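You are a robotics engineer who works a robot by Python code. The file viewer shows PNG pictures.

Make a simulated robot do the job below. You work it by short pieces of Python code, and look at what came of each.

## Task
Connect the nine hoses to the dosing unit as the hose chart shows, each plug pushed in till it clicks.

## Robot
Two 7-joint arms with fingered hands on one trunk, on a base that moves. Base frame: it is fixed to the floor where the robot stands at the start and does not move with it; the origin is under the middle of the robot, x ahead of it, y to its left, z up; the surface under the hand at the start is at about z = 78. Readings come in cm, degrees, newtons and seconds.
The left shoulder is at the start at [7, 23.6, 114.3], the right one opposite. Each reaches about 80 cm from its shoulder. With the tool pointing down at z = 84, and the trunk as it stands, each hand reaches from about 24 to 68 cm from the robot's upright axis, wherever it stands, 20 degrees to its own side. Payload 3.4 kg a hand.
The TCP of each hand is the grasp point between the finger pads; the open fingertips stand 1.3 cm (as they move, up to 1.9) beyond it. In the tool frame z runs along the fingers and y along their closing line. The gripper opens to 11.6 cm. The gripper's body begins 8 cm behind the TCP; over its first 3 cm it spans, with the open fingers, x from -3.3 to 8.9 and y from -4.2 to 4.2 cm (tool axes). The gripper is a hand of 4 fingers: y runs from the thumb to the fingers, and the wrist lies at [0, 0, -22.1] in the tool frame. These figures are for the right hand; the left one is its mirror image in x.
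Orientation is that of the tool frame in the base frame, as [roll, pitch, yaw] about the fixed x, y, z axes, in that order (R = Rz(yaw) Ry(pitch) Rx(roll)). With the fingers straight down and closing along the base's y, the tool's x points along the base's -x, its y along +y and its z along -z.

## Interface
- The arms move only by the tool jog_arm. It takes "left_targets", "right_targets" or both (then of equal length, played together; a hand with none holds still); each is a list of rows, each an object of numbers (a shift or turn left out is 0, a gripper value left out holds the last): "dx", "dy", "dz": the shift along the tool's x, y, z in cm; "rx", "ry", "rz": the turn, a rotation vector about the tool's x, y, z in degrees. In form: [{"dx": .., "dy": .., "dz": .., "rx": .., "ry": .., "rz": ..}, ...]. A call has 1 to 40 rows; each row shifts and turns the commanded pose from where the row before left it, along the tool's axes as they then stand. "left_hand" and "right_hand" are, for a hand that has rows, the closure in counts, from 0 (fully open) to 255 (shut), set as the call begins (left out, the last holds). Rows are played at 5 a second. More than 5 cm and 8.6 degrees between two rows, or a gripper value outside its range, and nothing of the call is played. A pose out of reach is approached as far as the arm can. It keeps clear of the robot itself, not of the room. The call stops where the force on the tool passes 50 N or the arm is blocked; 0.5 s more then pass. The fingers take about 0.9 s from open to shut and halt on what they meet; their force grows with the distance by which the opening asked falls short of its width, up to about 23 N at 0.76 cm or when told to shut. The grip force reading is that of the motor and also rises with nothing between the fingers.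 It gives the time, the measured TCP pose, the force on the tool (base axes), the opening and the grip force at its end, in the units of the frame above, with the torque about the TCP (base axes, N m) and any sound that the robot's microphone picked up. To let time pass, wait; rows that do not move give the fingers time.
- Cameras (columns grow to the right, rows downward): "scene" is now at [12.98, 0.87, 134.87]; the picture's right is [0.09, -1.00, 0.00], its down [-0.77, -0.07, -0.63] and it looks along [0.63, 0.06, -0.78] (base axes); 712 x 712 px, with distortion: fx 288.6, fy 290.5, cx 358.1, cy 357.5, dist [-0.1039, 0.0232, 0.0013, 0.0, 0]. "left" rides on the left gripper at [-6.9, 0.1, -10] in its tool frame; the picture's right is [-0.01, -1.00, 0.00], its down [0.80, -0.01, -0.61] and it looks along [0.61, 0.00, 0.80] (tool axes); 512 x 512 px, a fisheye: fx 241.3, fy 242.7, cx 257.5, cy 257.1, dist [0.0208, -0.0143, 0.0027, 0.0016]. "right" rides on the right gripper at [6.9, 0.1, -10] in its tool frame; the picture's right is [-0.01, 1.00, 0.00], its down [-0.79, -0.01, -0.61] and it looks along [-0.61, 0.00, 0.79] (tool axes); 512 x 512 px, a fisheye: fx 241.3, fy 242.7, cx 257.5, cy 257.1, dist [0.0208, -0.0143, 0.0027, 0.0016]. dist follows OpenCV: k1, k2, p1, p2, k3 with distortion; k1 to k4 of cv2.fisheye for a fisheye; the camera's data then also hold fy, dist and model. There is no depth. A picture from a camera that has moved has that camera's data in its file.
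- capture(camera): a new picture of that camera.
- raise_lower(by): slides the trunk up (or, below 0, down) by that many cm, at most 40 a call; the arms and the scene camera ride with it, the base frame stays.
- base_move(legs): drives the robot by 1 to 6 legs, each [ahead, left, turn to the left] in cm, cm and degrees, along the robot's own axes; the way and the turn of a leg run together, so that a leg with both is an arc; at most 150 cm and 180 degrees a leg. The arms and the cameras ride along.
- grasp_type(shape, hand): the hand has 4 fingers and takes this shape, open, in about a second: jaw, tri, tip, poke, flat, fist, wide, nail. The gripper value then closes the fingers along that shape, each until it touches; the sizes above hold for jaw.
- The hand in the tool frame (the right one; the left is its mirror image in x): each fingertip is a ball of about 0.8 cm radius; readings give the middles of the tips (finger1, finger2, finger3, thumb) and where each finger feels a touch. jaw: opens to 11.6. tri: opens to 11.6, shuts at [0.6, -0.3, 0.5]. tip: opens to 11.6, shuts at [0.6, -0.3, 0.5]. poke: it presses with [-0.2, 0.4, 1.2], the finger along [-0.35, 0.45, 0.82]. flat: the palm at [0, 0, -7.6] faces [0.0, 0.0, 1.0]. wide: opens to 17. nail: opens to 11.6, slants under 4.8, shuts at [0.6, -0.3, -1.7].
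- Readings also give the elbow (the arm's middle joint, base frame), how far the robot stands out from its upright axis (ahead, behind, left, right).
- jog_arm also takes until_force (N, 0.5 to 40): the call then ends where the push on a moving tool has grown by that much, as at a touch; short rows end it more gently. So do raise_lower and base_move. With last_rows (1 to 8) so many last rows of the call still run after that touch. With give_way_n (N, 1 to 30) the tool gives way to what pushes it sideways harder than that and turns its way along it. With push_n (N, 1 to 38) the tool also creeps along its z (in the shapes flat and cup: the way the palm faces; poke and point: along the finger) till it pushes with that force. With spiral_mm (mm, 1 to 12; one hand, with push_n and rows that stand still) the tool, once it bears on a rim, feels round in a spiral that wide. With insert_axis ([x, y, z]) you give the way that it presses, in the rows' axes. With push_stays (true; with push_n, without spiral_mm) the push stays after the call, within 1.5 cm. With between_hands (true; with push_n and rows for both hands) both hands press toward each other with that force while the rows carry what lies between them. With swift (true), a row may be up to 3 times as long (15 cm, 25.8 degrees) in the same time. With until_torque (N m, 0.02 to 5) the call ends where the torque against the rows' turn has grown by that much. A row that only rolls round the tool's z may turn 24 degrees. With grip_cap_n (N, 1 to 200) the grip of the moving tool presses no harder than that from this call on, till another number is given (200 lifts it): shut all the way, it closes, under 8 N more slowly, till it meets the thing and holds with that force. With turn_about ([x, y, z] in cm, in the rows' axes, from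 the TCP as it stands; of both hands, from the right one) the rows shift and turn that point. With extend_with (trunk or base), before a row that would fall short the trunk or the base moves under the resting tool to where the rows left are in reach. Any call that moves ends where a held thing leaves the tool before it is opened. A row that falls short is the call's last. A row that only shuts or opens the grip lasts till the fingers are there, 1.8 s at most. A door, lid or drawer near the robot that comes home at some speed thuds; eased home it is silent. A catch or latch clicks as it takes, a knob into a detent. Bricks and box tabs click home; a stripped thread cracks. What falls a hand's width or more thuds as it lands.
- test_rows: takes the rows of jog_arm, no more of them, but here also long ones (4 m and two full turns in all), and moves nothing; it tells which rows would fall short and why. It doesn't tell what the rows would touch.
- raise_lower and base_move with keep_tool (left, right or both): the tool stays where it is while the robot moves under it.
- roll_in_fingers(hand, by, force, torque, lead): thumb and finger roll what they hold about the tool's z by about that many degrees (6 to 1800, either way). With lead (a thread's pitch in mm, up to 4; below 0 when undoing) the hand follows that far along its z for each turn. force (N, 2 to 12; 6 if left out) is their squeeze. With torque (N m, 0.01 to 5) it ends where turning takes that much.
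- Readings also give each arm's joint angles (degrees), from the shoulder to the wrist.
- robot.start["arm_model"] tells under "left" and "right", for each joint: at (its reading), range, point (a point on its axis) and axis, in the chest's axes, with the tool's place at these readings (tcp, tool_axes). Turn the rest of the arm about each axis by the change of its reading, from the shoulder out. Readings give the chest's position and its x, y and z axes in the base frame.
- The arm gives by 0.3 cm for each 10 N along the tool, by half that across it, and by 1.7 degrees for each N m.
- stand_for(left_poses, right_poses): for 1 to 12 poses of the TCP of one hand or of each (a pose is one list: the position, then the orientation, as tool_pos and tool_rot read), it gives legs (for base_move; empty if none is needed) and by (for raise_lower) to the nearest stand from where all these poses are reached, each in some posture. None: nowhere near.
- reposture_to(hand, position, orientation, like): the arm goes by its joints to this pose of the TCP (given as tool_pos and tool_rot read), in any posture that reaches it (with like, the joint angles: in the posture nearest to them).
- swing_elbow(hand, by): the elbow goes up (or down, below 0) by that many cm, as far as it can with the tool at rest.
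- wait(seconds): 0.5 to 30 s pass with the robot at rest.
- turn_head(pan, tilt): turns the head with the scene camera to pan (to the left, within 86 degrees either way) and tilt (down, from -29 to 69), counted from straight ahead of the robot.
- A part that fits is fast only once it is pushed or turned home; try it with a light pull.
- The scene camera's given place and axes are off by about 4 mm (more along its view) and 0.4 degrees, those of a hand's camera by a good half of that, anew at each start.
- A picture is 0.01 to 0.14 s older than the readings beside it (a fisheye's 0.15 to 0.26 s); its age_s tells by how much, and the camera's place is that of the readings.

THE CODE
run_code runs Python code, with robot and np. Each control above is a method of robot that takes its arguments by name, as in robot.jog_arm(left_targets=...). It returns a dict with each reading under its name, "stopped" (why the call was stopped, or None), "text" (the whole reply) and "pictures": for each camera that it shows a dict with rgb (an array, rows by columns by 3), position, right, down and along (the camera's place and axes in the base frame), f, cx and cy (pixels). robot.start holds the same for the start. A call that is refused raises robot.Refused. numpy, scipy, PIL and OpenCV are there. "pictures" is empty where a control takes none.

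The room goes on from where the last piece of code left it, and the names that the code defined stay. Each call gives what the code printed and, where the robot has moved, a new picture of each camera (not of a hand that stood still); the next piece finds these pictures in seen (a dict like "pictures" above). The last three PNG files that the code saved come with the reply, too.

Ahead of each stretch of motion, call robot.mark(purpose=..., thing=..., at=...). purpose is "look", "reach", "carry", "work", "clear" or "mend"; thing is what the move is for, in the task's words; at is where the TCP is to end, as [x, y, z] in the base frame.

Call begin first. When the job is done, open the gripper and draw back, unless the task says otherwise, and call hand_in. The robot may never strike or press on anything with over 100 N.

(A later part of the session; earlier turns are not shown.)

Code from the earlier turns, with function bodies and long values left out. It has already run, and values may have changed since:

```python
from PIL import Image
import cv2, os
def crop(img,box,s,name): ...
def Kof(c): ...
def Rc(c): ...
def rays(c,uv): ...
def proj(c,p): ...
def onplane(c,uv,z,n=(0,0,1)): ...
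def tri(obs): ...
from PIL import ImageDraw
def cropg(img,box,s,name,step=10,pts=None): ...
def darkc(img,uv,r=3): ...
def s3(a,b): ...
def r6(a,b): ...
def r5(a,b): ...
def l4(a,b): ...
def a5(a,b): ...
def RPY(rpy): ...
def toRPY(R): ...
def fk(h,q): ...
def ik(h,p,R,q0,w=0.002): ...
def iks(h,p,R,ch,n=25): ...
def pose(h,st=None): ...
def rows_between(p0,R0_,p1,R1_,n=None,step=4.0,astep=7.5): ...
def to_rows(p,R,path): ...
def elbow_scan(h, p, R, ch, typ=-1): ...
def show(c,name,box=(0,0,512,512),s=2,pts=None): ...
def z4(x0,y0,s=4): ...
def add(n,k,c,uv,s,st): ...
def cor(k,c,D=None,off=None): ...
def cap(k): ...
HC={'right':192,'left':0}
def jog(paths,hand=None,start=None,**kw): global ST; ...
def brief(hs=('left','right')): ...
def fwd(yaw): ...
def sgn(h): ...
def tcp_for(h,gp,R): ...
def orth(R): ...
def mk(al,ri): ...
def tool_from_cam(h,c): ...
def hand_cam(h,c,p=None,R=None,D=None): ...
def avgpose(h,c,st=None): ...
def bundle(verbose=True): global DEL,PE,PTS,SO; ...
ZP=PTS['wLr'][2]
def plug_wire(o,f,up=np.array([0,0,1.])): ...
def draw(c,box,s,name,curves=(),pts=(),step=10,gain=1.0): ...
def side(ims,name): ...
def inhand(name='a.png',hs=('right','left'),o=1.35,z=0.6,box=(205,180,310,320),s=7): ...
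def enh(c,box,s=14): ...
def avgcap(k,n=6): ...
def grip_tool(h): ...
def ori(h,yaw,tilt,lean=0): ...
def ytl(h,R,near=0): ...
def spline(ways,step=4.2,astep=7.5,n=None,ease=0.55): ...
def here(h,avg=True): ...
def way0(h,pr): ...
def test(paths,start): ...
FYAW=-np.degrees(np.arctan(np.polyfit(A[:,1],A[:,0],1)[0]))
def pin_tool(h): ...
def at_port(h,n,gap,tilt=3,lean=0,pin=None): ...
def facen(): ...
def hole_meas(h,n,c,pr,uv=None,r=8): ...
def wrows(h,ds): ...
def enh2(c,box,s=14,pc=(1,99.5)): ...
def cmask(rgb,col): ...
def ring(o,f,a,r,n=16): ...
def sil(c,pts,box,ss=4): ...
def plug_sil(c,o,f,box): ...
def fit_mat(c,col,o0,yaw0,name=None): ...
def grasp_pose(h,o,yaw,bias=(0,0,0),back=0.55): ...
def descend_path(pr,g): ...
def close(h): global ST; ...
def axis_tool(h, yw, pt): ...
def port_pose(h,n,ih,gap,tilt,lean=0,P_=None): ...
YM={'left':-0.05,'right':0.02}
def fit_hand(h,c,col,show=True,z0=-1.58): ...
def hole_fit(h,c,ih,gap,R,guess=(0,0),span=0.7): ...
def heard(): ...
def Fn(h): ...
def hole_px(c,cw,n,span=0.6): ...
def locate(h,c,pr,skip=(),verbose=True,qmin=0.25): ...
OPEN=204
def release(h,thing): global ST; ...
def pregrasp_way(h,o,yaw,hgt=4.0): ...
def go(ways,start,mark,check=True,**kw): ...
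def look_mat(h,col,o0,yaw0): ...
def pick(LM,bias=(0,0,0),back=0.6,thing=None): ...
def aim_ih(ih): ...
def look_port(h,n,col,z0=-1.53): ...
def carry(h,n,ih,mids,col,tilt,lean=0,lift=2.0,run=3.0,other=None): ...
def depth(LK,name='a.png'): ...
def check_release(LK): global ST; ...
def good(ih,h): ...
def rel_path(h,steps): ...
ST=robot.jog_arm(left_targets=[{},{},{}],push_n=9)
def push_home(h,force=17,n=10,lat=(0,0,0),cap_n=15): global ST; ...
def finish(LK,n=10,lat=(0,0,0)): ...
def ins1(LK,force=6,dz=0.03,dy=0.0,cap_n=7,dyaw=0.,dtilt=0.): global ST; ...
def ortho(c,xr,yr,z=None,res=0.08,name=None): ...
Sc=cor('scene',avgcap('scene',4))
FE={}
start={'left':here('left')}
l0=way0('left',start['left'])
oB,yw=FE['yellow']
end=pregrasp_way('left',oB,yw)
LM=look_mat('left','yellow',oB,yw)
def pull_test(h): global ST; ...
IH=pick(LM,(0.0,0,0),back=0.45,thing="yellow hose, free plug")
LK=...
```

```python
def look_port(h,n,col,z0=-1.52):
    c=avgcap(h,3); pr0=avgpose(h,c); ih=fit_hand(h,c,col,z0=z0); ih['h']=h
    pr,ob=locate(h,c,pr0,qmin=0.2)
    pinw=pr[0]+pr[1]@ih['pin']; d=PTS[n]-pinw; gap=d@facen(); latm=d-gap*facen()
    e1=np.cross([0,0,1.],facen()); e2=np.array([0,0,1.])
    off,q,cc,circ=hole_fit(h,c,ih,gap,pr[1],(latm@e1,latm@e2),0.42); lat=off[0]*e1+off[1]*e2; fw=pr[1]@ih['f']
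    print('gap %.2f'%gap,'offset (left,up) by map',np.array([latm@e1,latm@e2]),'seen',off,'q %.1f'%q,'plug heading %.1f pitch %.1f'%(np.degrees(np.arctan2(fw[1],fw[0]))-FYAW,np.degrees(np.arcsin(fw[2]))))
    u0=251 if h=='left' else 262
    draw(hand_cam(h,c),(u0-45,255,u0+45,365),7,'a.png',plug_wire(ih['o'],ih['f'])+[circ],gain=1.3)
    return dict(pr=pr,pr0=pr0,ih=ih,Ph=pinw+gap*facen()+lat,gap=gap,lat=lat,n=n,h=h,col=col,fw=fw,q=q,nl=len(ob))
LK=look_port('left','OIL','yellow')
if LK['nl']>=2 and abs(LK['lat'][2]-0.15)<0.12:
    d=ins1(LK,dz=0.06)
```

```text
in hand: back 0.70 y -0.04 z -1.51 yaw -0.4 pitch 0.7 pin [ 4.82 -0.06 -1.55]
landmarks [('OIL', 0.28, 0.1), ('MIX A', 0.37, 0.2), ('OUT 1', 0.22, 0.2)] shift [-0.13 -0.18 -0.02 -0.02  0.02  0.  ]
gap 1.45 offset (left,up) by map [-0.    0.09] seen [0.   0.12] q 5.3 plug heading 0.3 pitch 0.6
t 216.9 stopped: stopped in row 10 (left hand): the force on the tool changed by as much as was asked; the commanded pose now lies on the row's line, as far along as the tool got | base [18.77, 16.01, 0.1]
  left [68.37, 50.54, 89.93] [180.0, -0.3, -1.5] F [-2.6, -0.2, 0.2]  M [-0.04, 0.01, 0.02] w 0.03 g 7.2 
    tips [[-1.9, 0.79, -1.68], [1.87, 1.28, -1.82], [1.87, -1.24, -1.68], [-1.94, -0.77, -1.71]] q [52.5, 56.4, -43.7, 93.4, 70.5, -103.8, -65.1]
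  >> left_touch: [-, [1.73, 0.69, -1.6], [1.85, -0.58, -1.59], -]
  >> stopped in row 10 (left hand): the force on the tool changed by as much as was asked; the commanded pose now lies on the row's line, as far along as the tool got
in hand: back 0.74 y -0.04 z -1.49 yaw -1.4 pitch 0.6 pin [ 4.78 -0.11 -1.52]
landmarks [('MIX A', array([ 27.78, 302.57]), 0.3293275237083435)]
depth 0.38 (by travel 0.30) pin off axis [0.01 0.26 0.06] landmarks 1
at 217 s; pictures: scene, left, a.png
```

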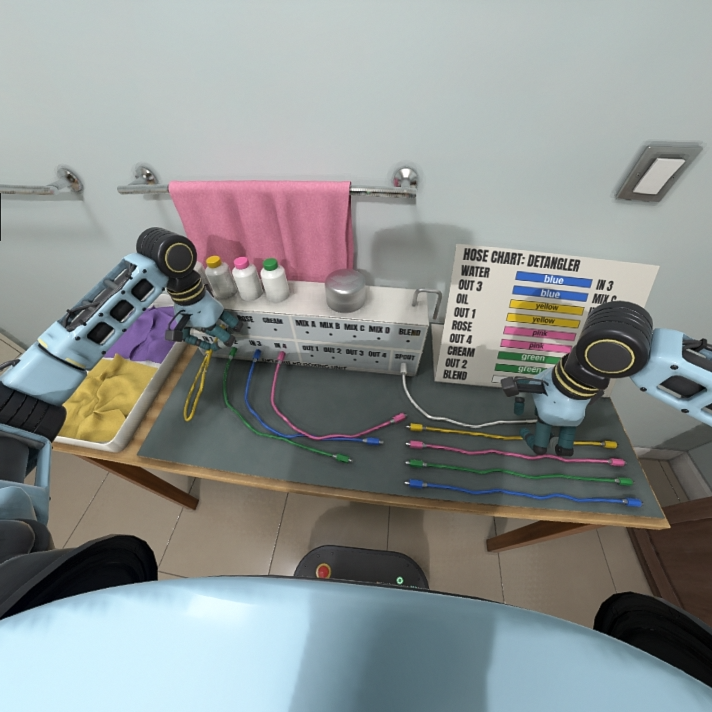

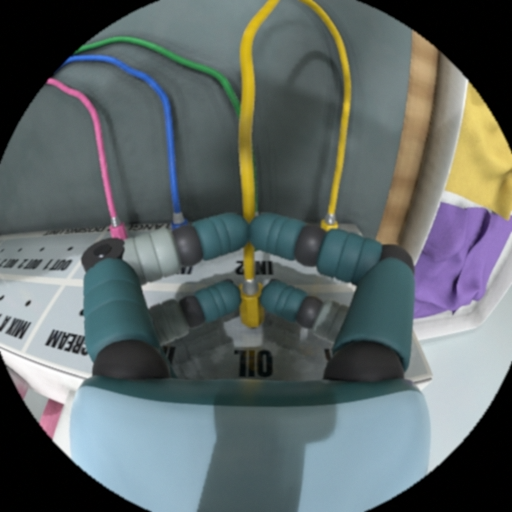

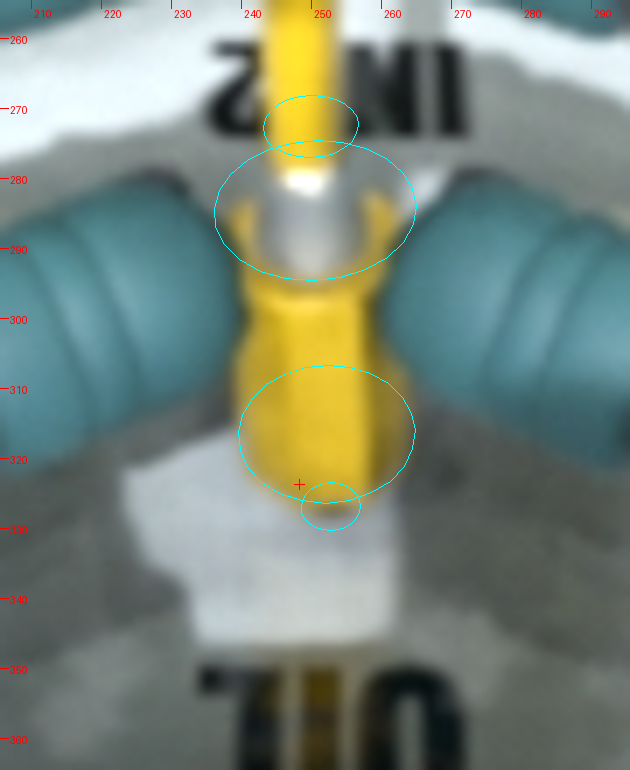

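```python
done=finish(LK,lat=(0,0.04,0))
def to_next(h,col,mids,thing):
    start={h:here(h)}; l0=way0(h,start[h]); oB,yw=FE[col]; end=pregrasp_way(h,oB,yw)
    go({h:[l0,[l0[0]-.5,l0[1],l0[2]+2.3]+l0[3:]]+mids+[end]},start,dict(purpose="reach",thing=thing,at=[float(a) for a in np.round(end[:3],1)]))
    return look_mat(h,col,oB,yw)
if done:
    LM=to_next('left','green',[[62.5,45,93,-20,0,0],[52.5,28,86,-86,-1,0]],"green hose, free plug")
```

```text
t 219.3 stopped: None | base [18.76, 16.01, 0.1]
  left [69.09, 50.5, 90.01] [179.9, -0.3, -1.5] F [-15.6, 1.7, 1.1]  M [-0.01, -0.29, -0.03] w 0.03 g 14.9 
    tips [[-1.88, 0.63, -1.72], [1.9, 1.12, -1.73], [1.94, -1.17, -1.83], [-1.92, -0.63, -1.75]] q [54.0, 54.4, -44.4, 90.3, 69.4, -104.0, -66.5]
  >> left_touch: [-, [1.84, 0.72, -1.64], [1.88, -0.59, -1.55], -]
  >> heard: snap
in hand: back 0.93 y -0.04 z -1.49 yaw -0.8 pitch 0.7 pin [ 4.59 -0.08 -1.52]
depth 0.79 (by travel 1.06) pin off axis [0.   0.17 0.17] landmarks 2
pull 1.02 force 3.0 [] [68.84, 50.53, 89.91] [3.05, 0.66, 1.86]
t 227.3 stopped: None | base [18.77, 16.0, 0.1]
  left [51.37, 24.09, 82.27] [180.0, 0.8, -98.9] F [0.3, 0.9, -0.3]  M [-0.02, -0.03, 0.0] w 2.27 g 0.1 
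    tips [[-1.9, 1.93, -1.71], [1.89, 1.99, -1.75], [1.82, -2.03, -1.72], [-1.91, -2.16, -1.7]] q [52.8, 36.3, -75.5, 126.0, 60.4, -100.4, -105.5]
plug [51.15 23.11 80.09] -99.4 score -2.31 vs expected [0.05 0.31]
at 227 s; pictures: scene, left, b.png, a.png
```

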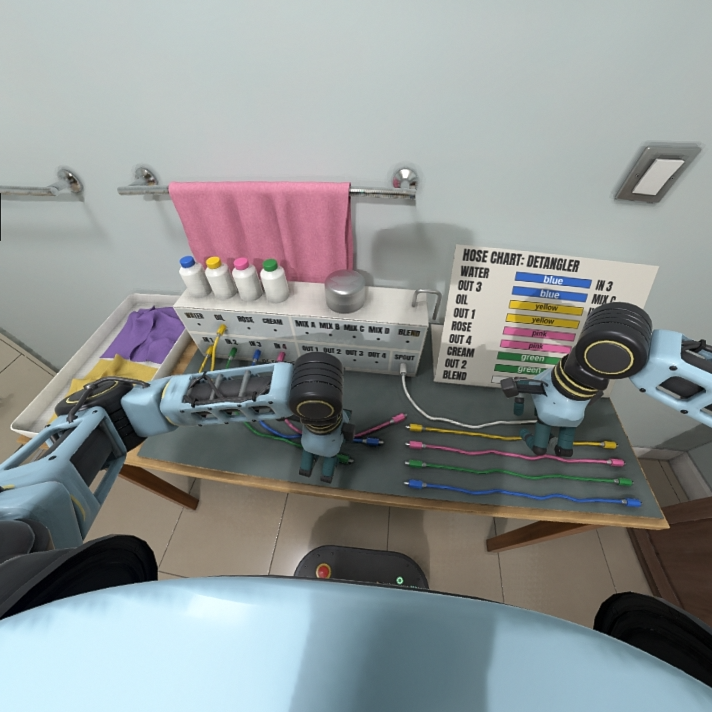

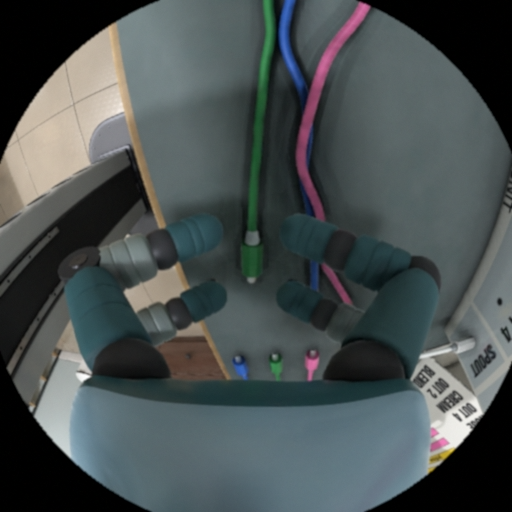

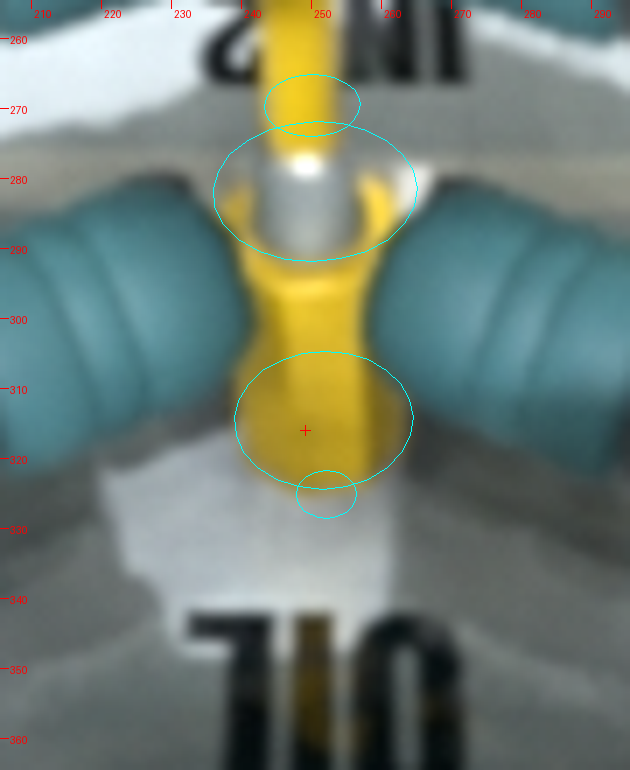

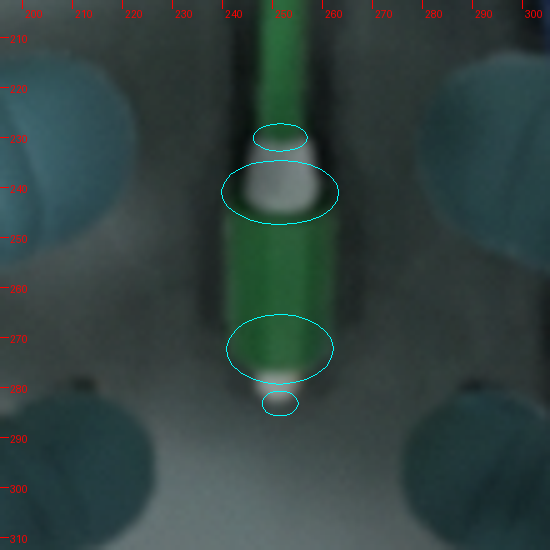

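```python
IH=pick(LM,(-0.12,0,0),back=0.42,thing="green hose, free plug")
if good(IH,'left'):
    IH['im'].save('b.png')
    LK=carry('left','CREAM',IH,[[54.5,29.5,87.5,-60,0,0]],'green',0.0)
```

```text
t 230.2 stopped: stopped in row 8 (left hand): the force on the tool changed by as much as was asked; the commanded pose now lies on the row's line, as far along as the tool got | base [18.77, 16.0, 0.1]
  left [51.33, 24.72, 78.42] [180.0, 1.4, -99.3] F [0.0, -0.6, 1.3]  M [0.03, -0.05, -0.01] w 2.34 g 0.1 
    tips [[-1.9, 1.93, -1.71], [1.89, 1.99, -1.75], [1.92, -1.88, -1.8], [-1.85, -1.99, -1.84]] q [50.0, 37.1, -79.2, 122.9, 55.5, -95.9, -108.0]
  >> stopped in row 8 (left hand): the force on the tool changed by as much as was asked; the commanded pose now lies on the row's line, as far along as the tool got
t 232.8 stopped: None | base [18.77, 16.0, 0.1]
  left [51.33, 24.73, 78.38] [179.9, 1.4, -99.3] F [0.3, -0.7, 3.6] [0.45, -0.49, 3.03] M [-0.01, 0.06, 0.0] w 0.14 g 4.8 
    tips [[-1.86, 0.72, -1.69], [1.9, 1.3, -1.89], [1.87, -1.25, -1.81], [-1.86, -0.63, -1.68]] q [49.9, 37.2, -79.1, 122.8, 55.5, -95.8, -108.1]
  >> left_touch: [[-1.6, 0.28, -1.11], [1.84, 0.79, -1.73], [1.95, -0.68, -1.7], -]
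in hand: back 0.40 y -0.04 z -1.57 yaw 0.3 pitch 0.8 pin [ 5.12 -0.03 -1.62]
t 238.8 stopped: None | base [18.77, 16.01, 0.1]
  left [66.3, 38.5, 89.8] [179.9, -0.1, -1.3] F [0.3, -0.1, -0.2]  M [-0.01, -0.02, 0.02] w 0.13 g 4.8 
    tips [[-1.87, 0.78, -1.6], [1.9, 1.3, -1.89], [1.87, -1.25, -1.81], [-1.86, -0.63, -1.68]] q [58.2, 48.1, -55.2, 103.8, 71.7, -103.8, -44.3]
  >> left_touch: [-, [1.91, 0.69, -1.57], [1.95, -0.55, -1.72], -]
in hand: back 0.50 y -0.04 z -1.50 yaw 0.5 pitch -0.5 pin [ 5.02 -0.02 -1.48]
landmarks [('WATER', 0.34, 0.0), ('CREAM', 0.33, 0.1), ('MIX C', 0.36, 0.3), ('MIX D', 0.26, 0.2), ('OUT 4', 0.22, 0.1)] shift [-0.05 -0.16  0.01  0.02 -0.01 -0.05]
gap 1.32 offset (left,up) by map [0.11 0.14] seen [0.12 0.13] q 5.0 plug heading -0.4 pitch -0.3
at 240 s; pictures: scene, left, b.png, a.png
```

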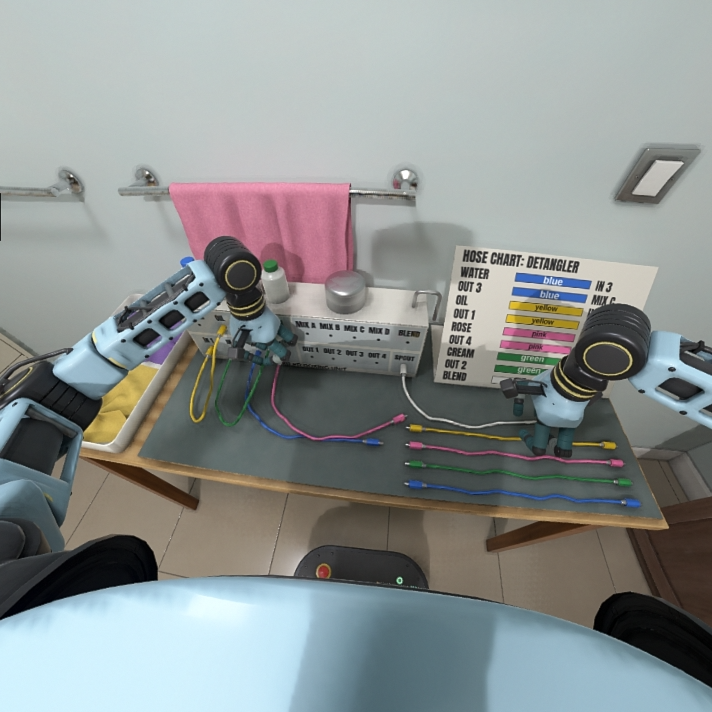

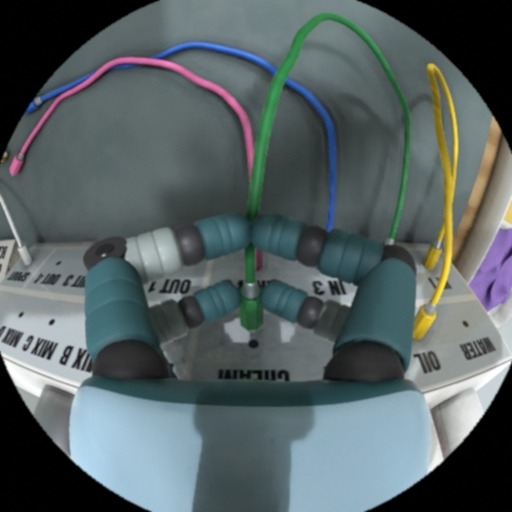

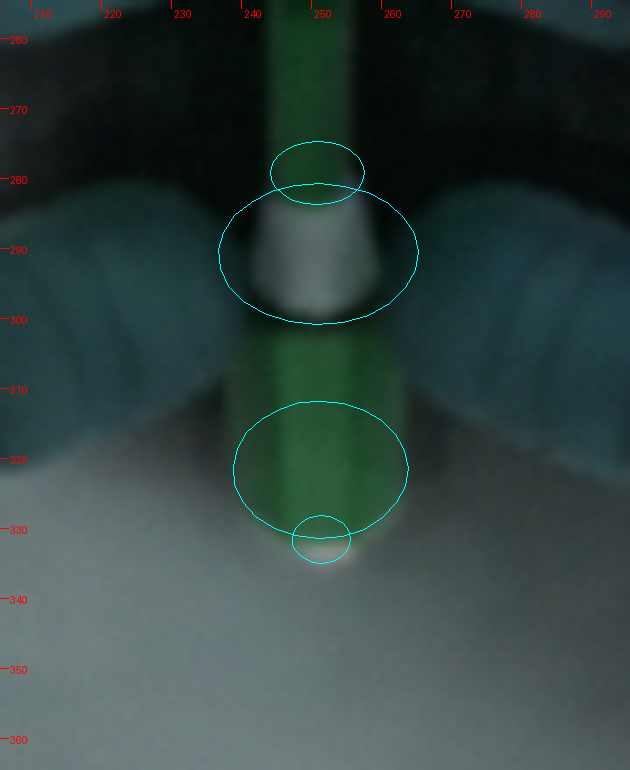

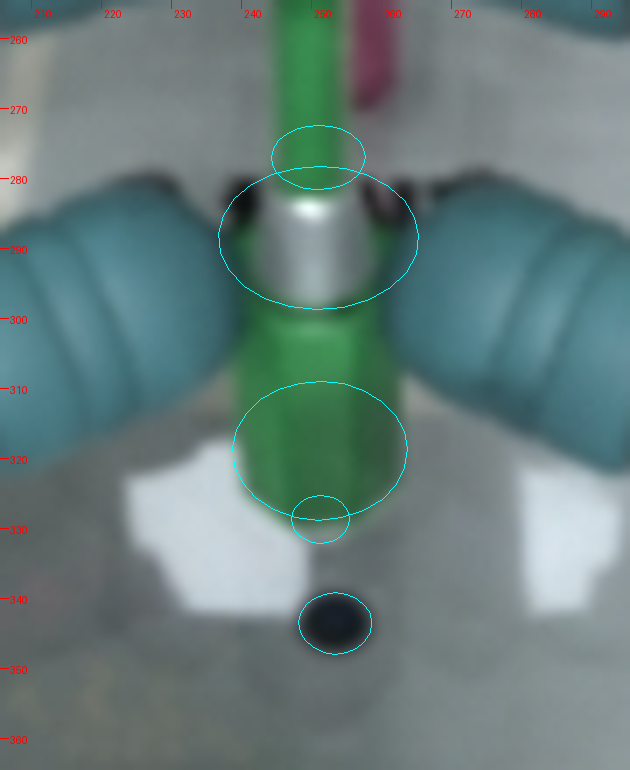

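```python
def auto_lat(LK):
    c,pr,ih=LK['last']; fw=pr[1]@ih['f']; e=np.arctan2(fw[1],fw[0])-np.radians(FYAW)
    return np.cross([0,0,1.],facen())*float(np.clip(1.5*e,-.1,.1))
def insert(LK,**kw):
    d=ins1(LK,**kw)
    tr=(LK['last'][1][0]-LK['pr'][0])@facen()-LK['gap']
    if d<0.27: print('NOT DEEP ENOUGH'); return False
    return finish(LK,lat=auto_lat(LK))
done=insert(LK,dz=0.04)
if done:
    LM=to_next('left','pink',[[64.5,33,93,-12,0,0],[59.8,17,86,-52,-1,0]],"pink hose, free plug")
```

```text
t 243.0 stopped: stopped in row 12 (left hand): the force on the tool changed by as much as was asked; the commanded pose now lies on the row's line, as far along as the tool got | base [18.77, 16.01, 0.1]
  left [67.84, 38.54, 90.08] [179.9, -0.4, -1.2] F [-3.8, 0.0, 0.8]  M [-0.03, -0.05, -0.02] w 0.07 g 6.5 
    tips [[-1.87, 0.78, -1.6], [1.94, 1.19, -1.76], [1.87, -1.25, -1.81], [-1.86, -0.63, -1.68]] q [59.9, 45.7, -55.6, 98.9, 70.7, -103.9, -46.8]
  >> left_touch: [-, [1.92, 0.7, -1.59], [1.93, -0.59, -1.61], -]
  >> stopped in row 12 (left hand): the force on the tool changed by as much as was asked; the commanded pose now lies on the row's line, as far along as the tool got
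in hand: back 0.61 y -0.05 z -1.47 yaw -0.2 pitch -1.0 pin [ 4.91 -0.06 -1.41]
depth 0.33 (by travel 0.37) pin off axis [0.   0.05 0.01] landmarks 2
t 245.8 stopped: None | base [18.76, 16.0, 0.1]
  left [68.75, 38.55, 90.19] [180.0, -0.5, -1.3] F [-14.7, 0.5, 2.4]  M [0.01, -0.25, -0.03] w 0.07 g 4.7 
    tips [[-1.87, 0.78, -1.6], [1.89, 1.05, -1.89], [1.93, -1.05, -1.83], [-1.86, -0.63, -1.68]] q [60.9, 44.0, -55.9, 95.8, 70.0, -103.7, -48.4]
  >> left_touch: [-, [1.92, 0.55, -1.63], [1.86, -0.53, -1.47], -]
  >> heard: snap
in hand: back 1.17 y -0.05 z -1.48 yaw 3.9 pitch 0.8 pin [ 4.35  0.11 -1.51]
depth 0.59 (by travel 1.23) pin off axis [-0.   -0.08  0.23] landmarks 3
pull 0.98 force -0.5 [] [68.49, 38.53, 90.17] [-0.51, -0.9, 3.09]
second pull 4.5 []
t 252.0 stopped: None | base [18.77, 16.0, 0.1]
  left [59.3, 12.88, 82.34] [179.7, 0.9, -60.1] F [0.2, 0.7, -0.5]  M [0.03, 0.02, 0.02] w 2.32 g 0.0 
    tips [[-1.81, 2.0, -1.78], [1.91, 1.94, -1.73], [1.85, -1.88, -1.78], [-1.95, -1.81, -1.76]] q [66.8, 11.3, -83.0, 92.6, 67.7, -93.7, -70.7]
plug [59.79 12.3  80.09] -59.9 score -3.04 vs expected [-0.21  0.4 ]
at 252 s; pictures: scene, left, b.png, a.png
```

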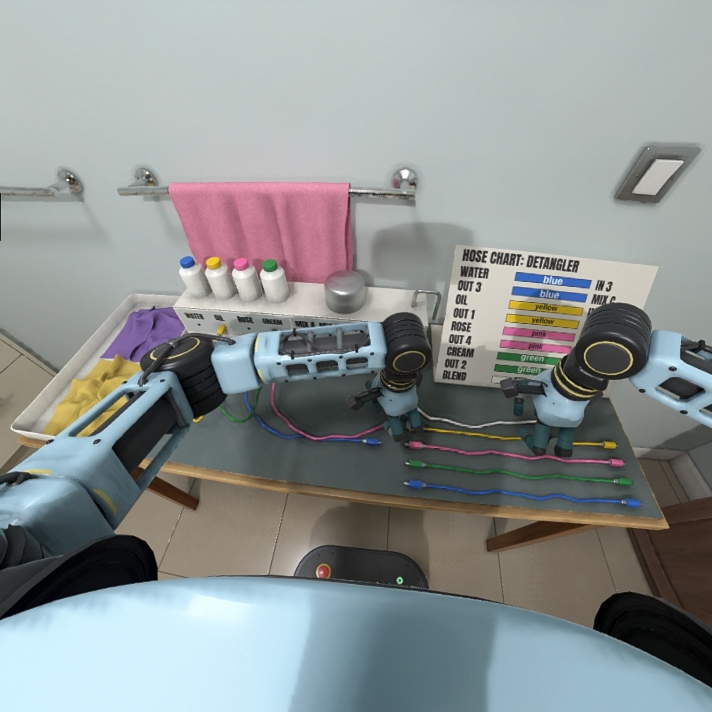

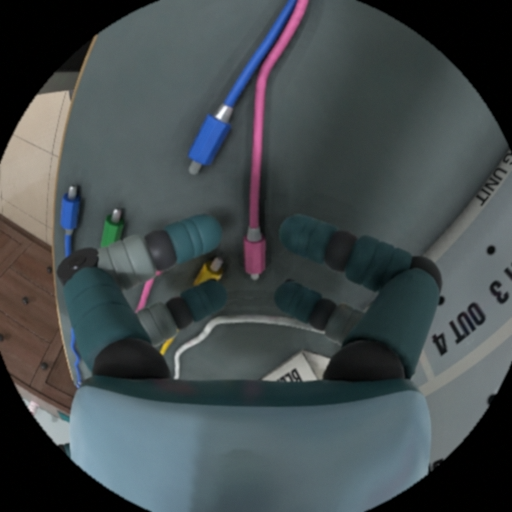

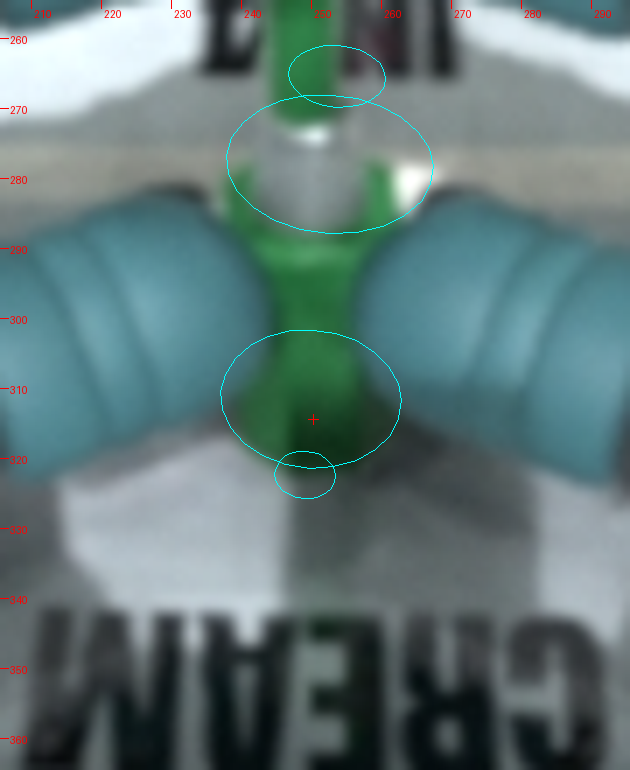

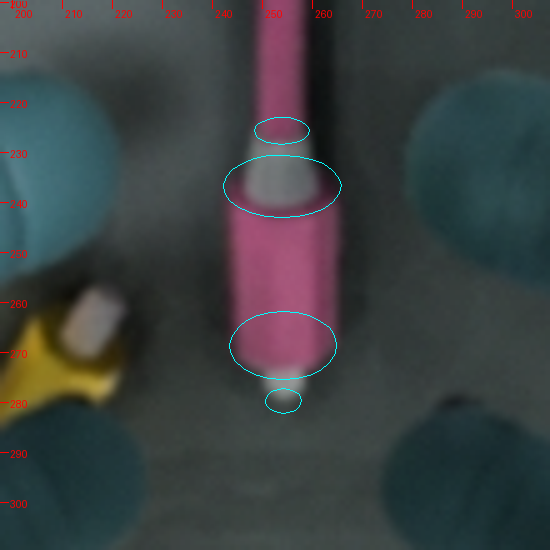

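```python
def push_home(h,force=18,n=6,lat=(0,0,0),cap_n=14):
    global ST
    lat=np.array(lat,float)
    ds=[facen()*0.06+lat]+[facen()*0.19]*n
    ST=robot.jog_arm(**{h+'_targets':wrows(h,ds)},until_force=force,grip_cap_n=cap_n)
    brief((h,)); return any('snap' in l or 'click' in l for l in heard())
def finish(LK,n=6,lat=(0,0,0)):
    ok=push_home(LK['h'],n=n,lat=lat); d=depth(LK,'b.png')
    if not ok: print('NO SNAP'); return False
    return check_release(LK)
IH=pick(LM,(0.05,0.03,0),back=0.5,thing="pink hose, free plug")
if good(IH,'left'):
    IH['im'].save('b.png')
    LK=carry('left','ROSE',IH,[[58.5,24,90,-42,0,0],[59.5,38,92,-14,0,0]],'pink',0.0,run=2.5)
```

```text
t 255.2 stopped: stopped in row 10 (left hand): the force on the tool changed by as much as was asked; the commanded pose now lies on the row's line, as far along as the tool got | base [18.77, 16.0, 0.1]
  left [59.35, 13.65, 78.51] [-179.5, 1.1, -60.1] F [0.1, -0.2, 1.6]  M [-0.05, -0.02, 0.0] w 2.32 g 0.0 
    tips [[-1.81, 2.0, -1.78], [1.91, 1.94, -1.73], [1.85, -1.88, -1.78], [-1.95, -1.81, -1.76]] q [64.6, 11.9, -87.1, 90.6, 64.9, -88.9, -71.6]
  >> left_touch: [-, [2.28, 1.86, -0.84], -, -]
  >> stopped in row 10 (left hand): the force on the tool changed by as much as was asked; the commanded pose now lies on the row's line, as far along as the tool got
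t 257.1 stopped: None | base [18.77, 16.01, 0.1]
  left [59.14, 13.59, 78.42] [-179.4, 1.1, -60.1] F [0.0, -1.2, 2.7] [0.22, 0.04, 1.92] M [0.0, 0.03, 0.01] w 0.11 g 5.1 
    tips [[-1.93, 0.8, -1.67], [1.85, 1.31, -1.8], [2.04, -1.16, -1.8], [-1.85, -0.59, -1.7]] q [64.5, 11.9, -87.2, 90.7, 64.8, -88.8, -71.5]
  >> left_touch: [[-1.49, 0.37, -1.03], [1.87, 0.71, -1.7], [1.88, -0.6, -1.68], -]
in hand: back 0.52 y -0.04 z -1.59 yaw 1.1 pitch 2.4 pin [ 5.    0.02 -1.72]
t 260.8 stopped: None | base [18.77, 16.01, 0.1]
  left [66.46, 44.47, 89.72] [179.9, 0.2, -0.3] F [0.1, -0.1, 0.1]  M [-0.03, 0.01, 0.04] w 0.11 g 5.2 
    tips [[-1.93, 0.8, -1.67], [1.85, 1.31, -1.8], [2.04, -1.16, -1.8], [-1.85, -0.59, -1.7]] q [65.1, 58.6, -64.4, 101.9, 78.5, -96.3, -50.5]
  >> left_touch: [-, [1.94, 0.78, -1.75], [1.89, -0.59, -1.66], -]
in hand: back 0.58 y -0.03 z -1.52 yaw 2.2 pitch 1.7 pin [ 4.93  0.08 -1.61]
landmarks [('WATER', 0.2, 0.2), ('ROSE', 0.3, 0.3), ('MIX A', 0.21, 0.4), ('MIX B', 0.38, 0.1), ('OUT 3', 0.23, 0.2)] shift [ 0.02 -0.26 -0.07 -0.02  0.05  0.04]
gap 1.25 offset (left,up) by map [0.21 0.17] seen [0.23 0.18] q 5.1 plug heading -1.1 pitch 1.5
at 262 s; pictures: scene, left, b.png, a.png
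```

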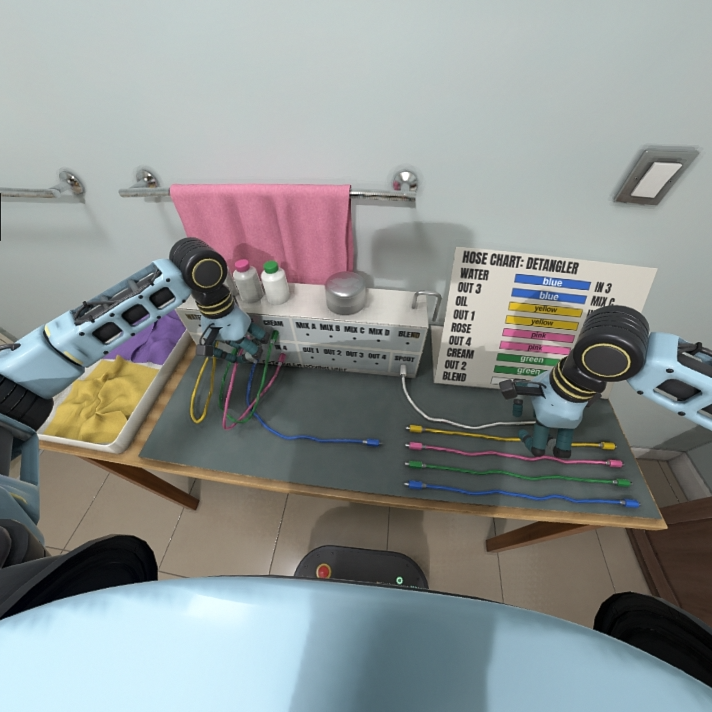

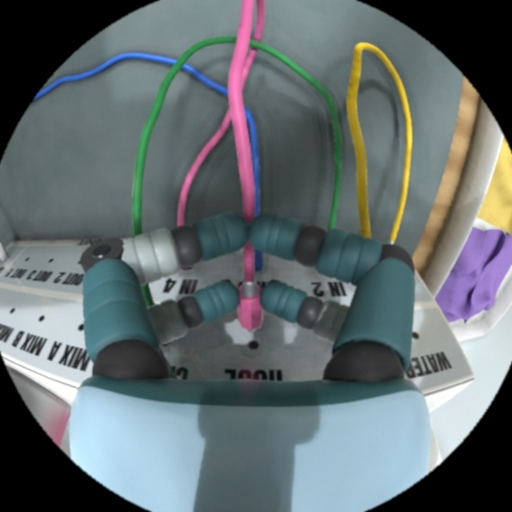

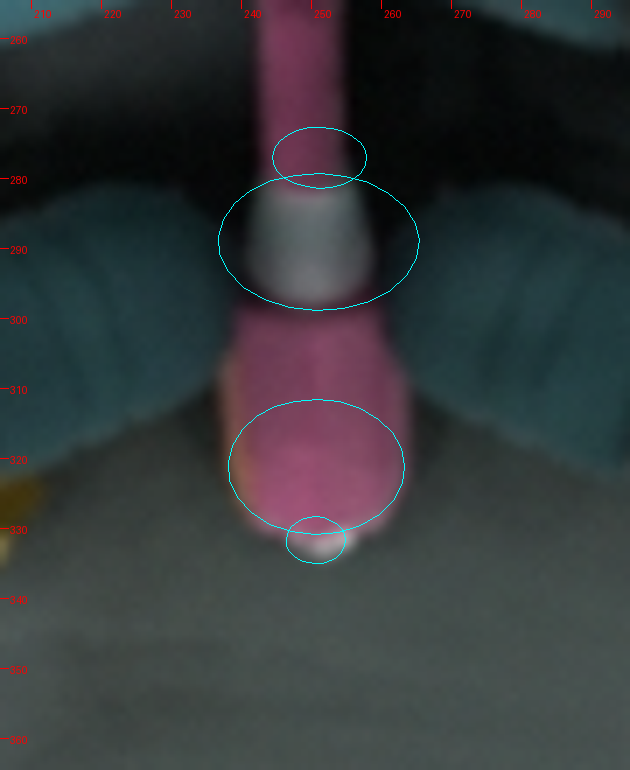

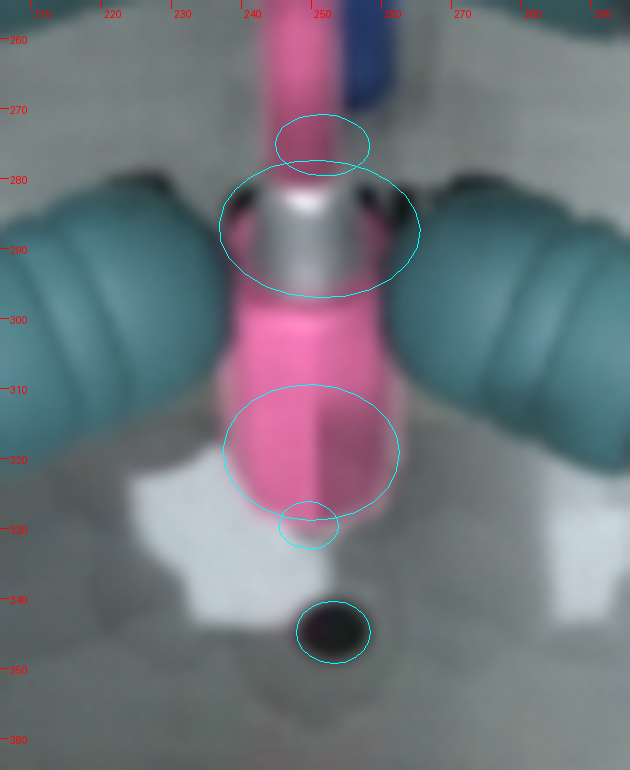

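```python
_fit_hand=fit_hand
def fit_hand(h,c,col,show=True,z0=-1.58):
    ct=hand_cam(h,c); M=cmask(c['rgb'],col); u0=251 if h=='left' else 262
    vc=proj(ct,[1.9*sgn(h),0,-1.75])[0][1]; rows=M[int(vc)+1:int(vc)+7,u0-17:u0+18]; rows=np.clip(rows/max(0.25,np.median(rows[:,13:22])),0,1)
    uc=(rows.sum(0)*np.arange(u0-17,u0+18)).sum()/rows.sum()
    ua,ub=proj(ct,[[1.9*sgn(h),0,-1.75],[1.9*sgn(h),0.1,-1.75]])[:,0]
    YM[h]=float(np.clip(0.1*(uc-ua)/(ub-ua),-.25,.25))
    return _fit_hand(h,c,col,show,z0)
LK=look_port('left','ROSE','pink')
print(YM)
done=insert(LK,dz=0.07)
if done:
    LM=to_next('left','blue',[[62.5,39,93.5,-20,0,0],[55.5,23,86,-80,-1,0]],"blue hose, free plug")
```

```text
code83:6: RuntimeWarning: invalid value encountered in scalar divide
  uc=(rows.sum(0)*np.arange(u0-17,u0+18)).sum()/rows.sum()
code46:18: RuntimeWarning: invalid value encountered in cast
  cv2.fillConvexPoly(m,cv2.convexHull((uv*16).astype(np.int32)),255,cv2.LINE_AA,4)
in hand: back 0.55 y nan z -1.52 yaw -4.0 pitch 1.0 pin [ 4.96   nan -1.57]
landmarks [('ROSE', 0.33, 0.1), ('MIX A', 0.22, 0.3), ('MIX B', 0.38, 0.1), ('OUT 3', 0.23, 0.2)] shift [ 0.06 -0.26 -0.08 -0.02  0.03 -0.07]
Traceback (most recent call last):
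  File "code83", line 10, in <module>
    LK=look_port('left','ROSE','pink')
  File "code78", line 7, in look_port
    off,q,cc,circ=hole_fit(h,c,ih,gap,pr[1],(latm@e1,latm@e2),0.42); lat=off[0]*e1+off[1]*e2; fw=pr[1]@ih['f']
                  ~~~~~~~~^^^^^^^^^^^^^^^^^^^^^^^^^^^^^^^^^^^^^^^^^
  File "code52", line 6, in hole_fit
    base=ih['pin']+n*gap; u,v=proj(ct,base)[0]; box=(int(u)-22,int(v)-20,int(u)+23,int(v)+22); x0,y0,x1,y1=box
                                                     ~~~^^^
ValueError: cannot convert float NaN to integer
at 265 s; pictures: none, as the robot has not moved
```

```python
c=cap('left'); Image.fromarray(c['rgb']).resize((1024,1024),Image.BICUBIC).save('a.png')
draw(cor('scene',cap('scene')),(160,290,420,480),4,'b.png')
print(proj(hand_cam('left',c),[1.9,0,-1.75]), cmask(c['rgb'],'pink')[299:305,245:256].mean())
```

```text
[[250.1  298.57]] 0.0
at 265 s; pictures: a.png, b.png
```

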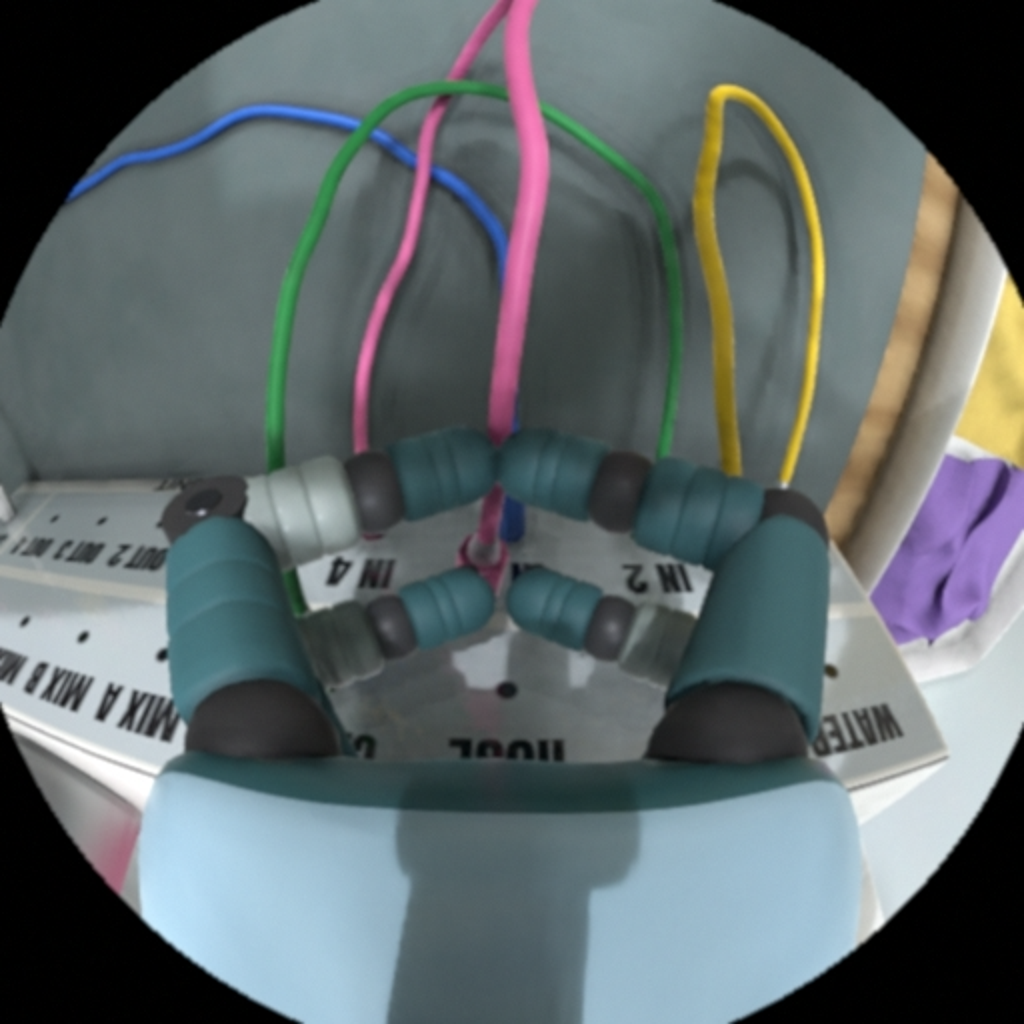

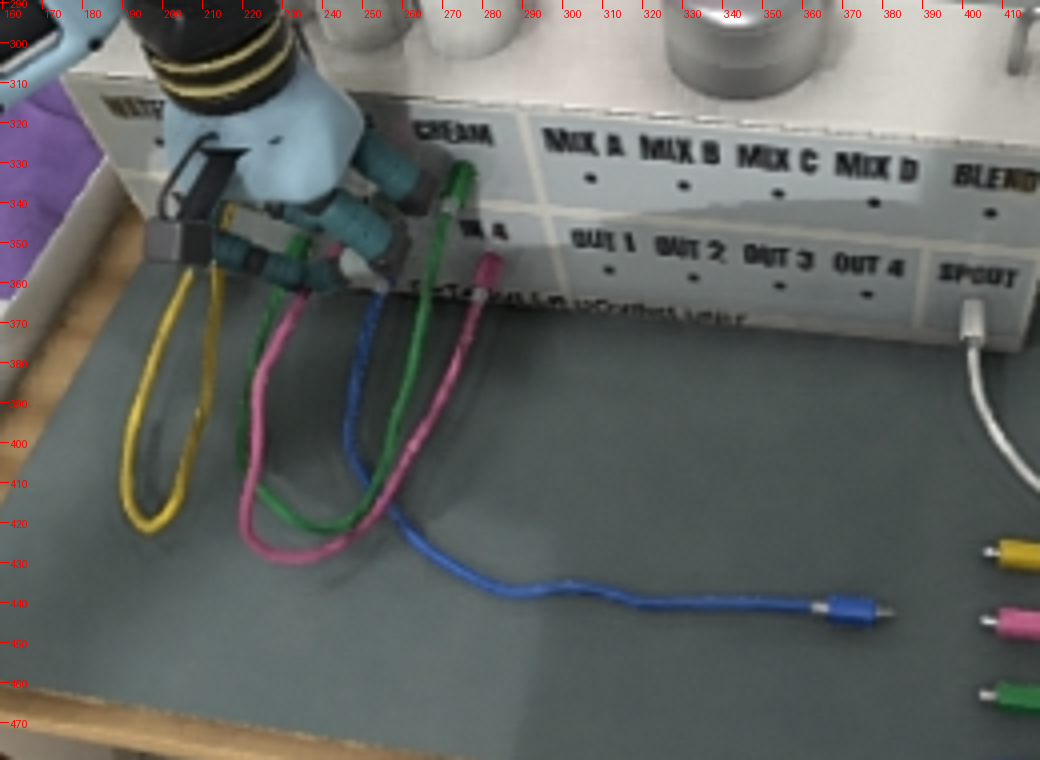

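```python
start={'left':here('left')}; l0=way0('left',start['left'])
go({'left':[l0,[62.5,43,91.5,-4,0,0],[60,34,90.5,-20,0,0],[61,27.5,83.5,-35,-1,0],[61.5,26.5,80.6,-38,-1,0]]},start,dict(purpose="mend",thing="pink hose, free plug",at=[61.5,26.5,80]))
```

```text
t 267.4 stopped: None | base [18.77, 16.0, 0.1]
  left [61.5, 26.5, 80.44] [-180.0, 1.2, -38.3] F [0.0, -0.3, -0.7]  M [-0.03, 0.0, 0.0] w 0.02 g 4.9 
    tips [[-1.93, 0.8, -1.67], [1.91, 1.01, -2.03], [1.84, -0.84, -1.97], [-1.86, -0.65, -1.64]] q [61.0, 35.2, -77.4, 104.3, 66.7, -91.9, -61.9]
at 267 s; pictures: scene, left
```

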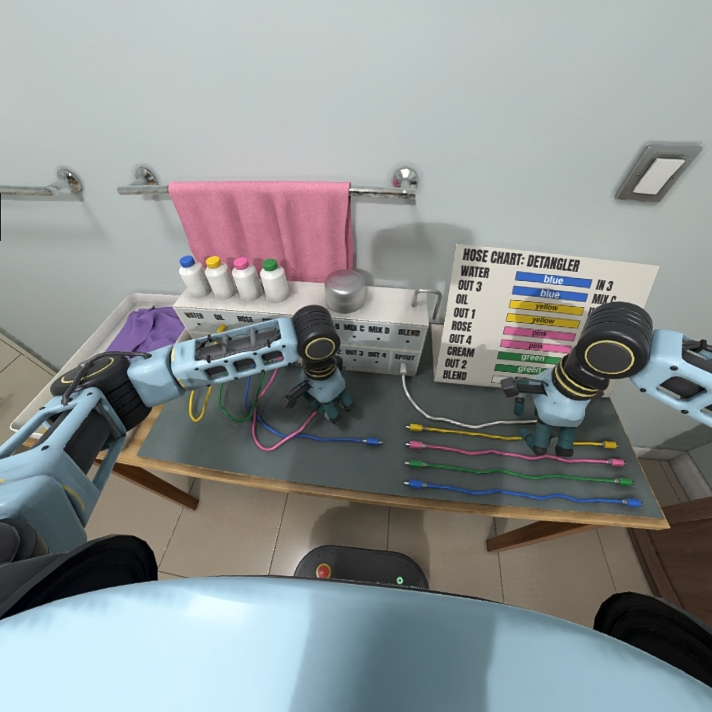

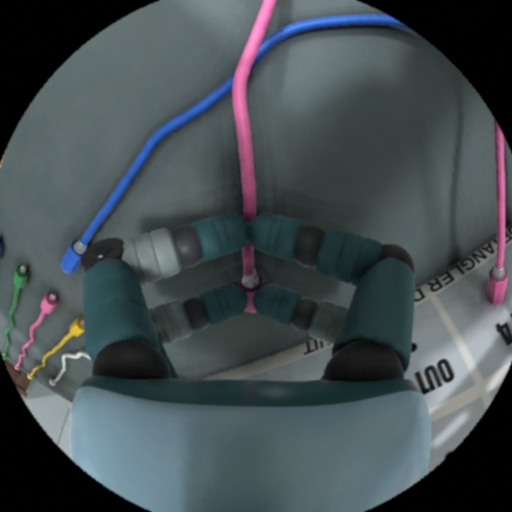

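```python
ST=robot.jog_arm(left_targets=[dict(dz=0.4),dict(dz=0.4),dict(dz=0.3)],until_force=2)
ST=robot.jog_arm(left_targets=[{}],left_hand=OPEN); HC['left']=OPEN
brief(('left',))
p,R=pose('left'); LM=look_mat('left','pink',p+R@np.array([1.4,0,-1.5]),-38)
```

```text
t 269.4 stopped: None | base [18.77, 16.0, 0.1]
  left [61.45, 26.47, 79.4] [-180.0, 1.2, -38.3] F [-0.4, -0.4, 0.4] [-0.29, 0.12, 0.4] M [0.01, 0.02, 0.02] w 2.33 g 0.1 
    tips [[-1.88, 2.09, -1.72], [1.89, 1.96, -1.69], [1.92, -1.96, -1.65], [-1.94, -1.99, -1.8]] q [60.1, 35.0, -78.1, 103.5, 65.6, -90.7, -62.2]
plug [62.3  25.04 80.09] -23.1 score -2.24 vs expected [-0.27 -0.55]
at 269 s; pictures: scene, left, a.png
```

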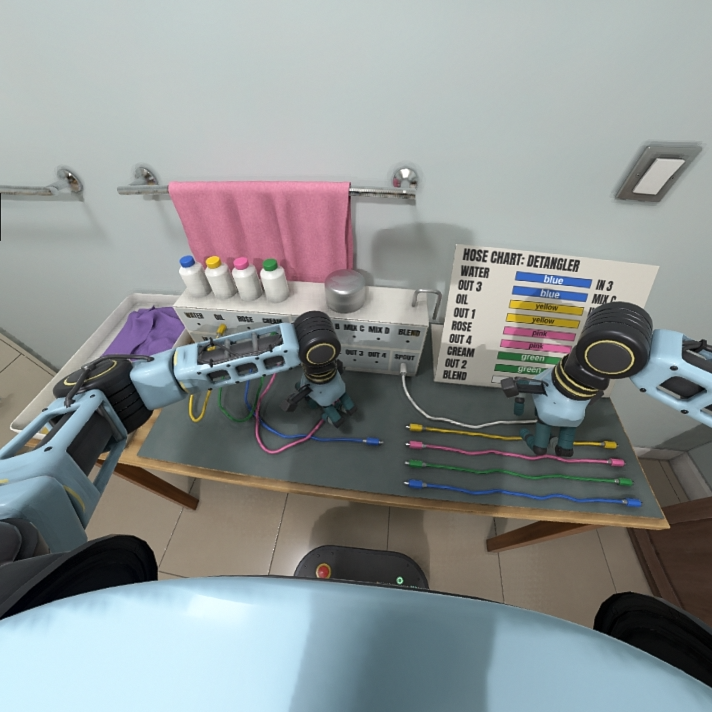

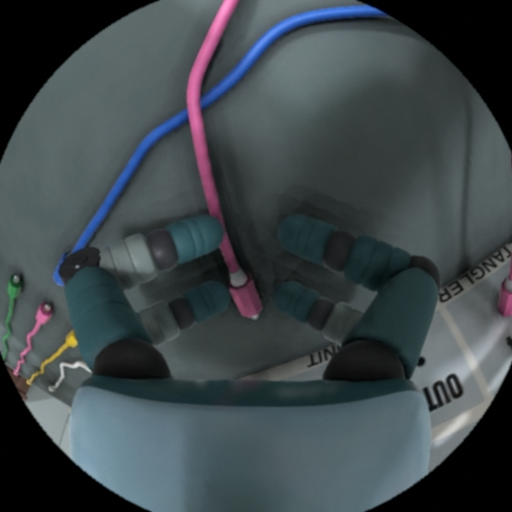

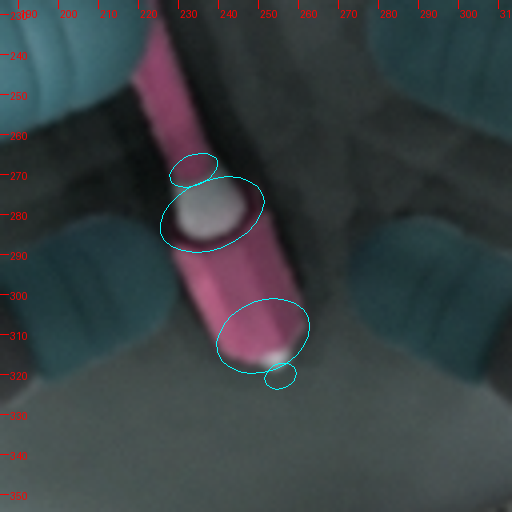

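```python
g=grasp_pose('left',LM['o'],LM['yaw'],back=0.5)
robot.mark(purpose="mend",thing="pink hose, free plug",at=g[0].round(1).tolist())
jog({'left':rows_between(*LM['pr'],g[0]+[0,0,1.1],g[1],n=3)},start={'left':LM['pr']})
LM=look_mat('left','pink',LM['o'],LM['yaw'])
```

```text
plug [62.34 24.94 80.09] -23.4 score -2.18 vs expected [ 0.04 -0.09]
at 271 s; pictures: scene, left, a.png
```

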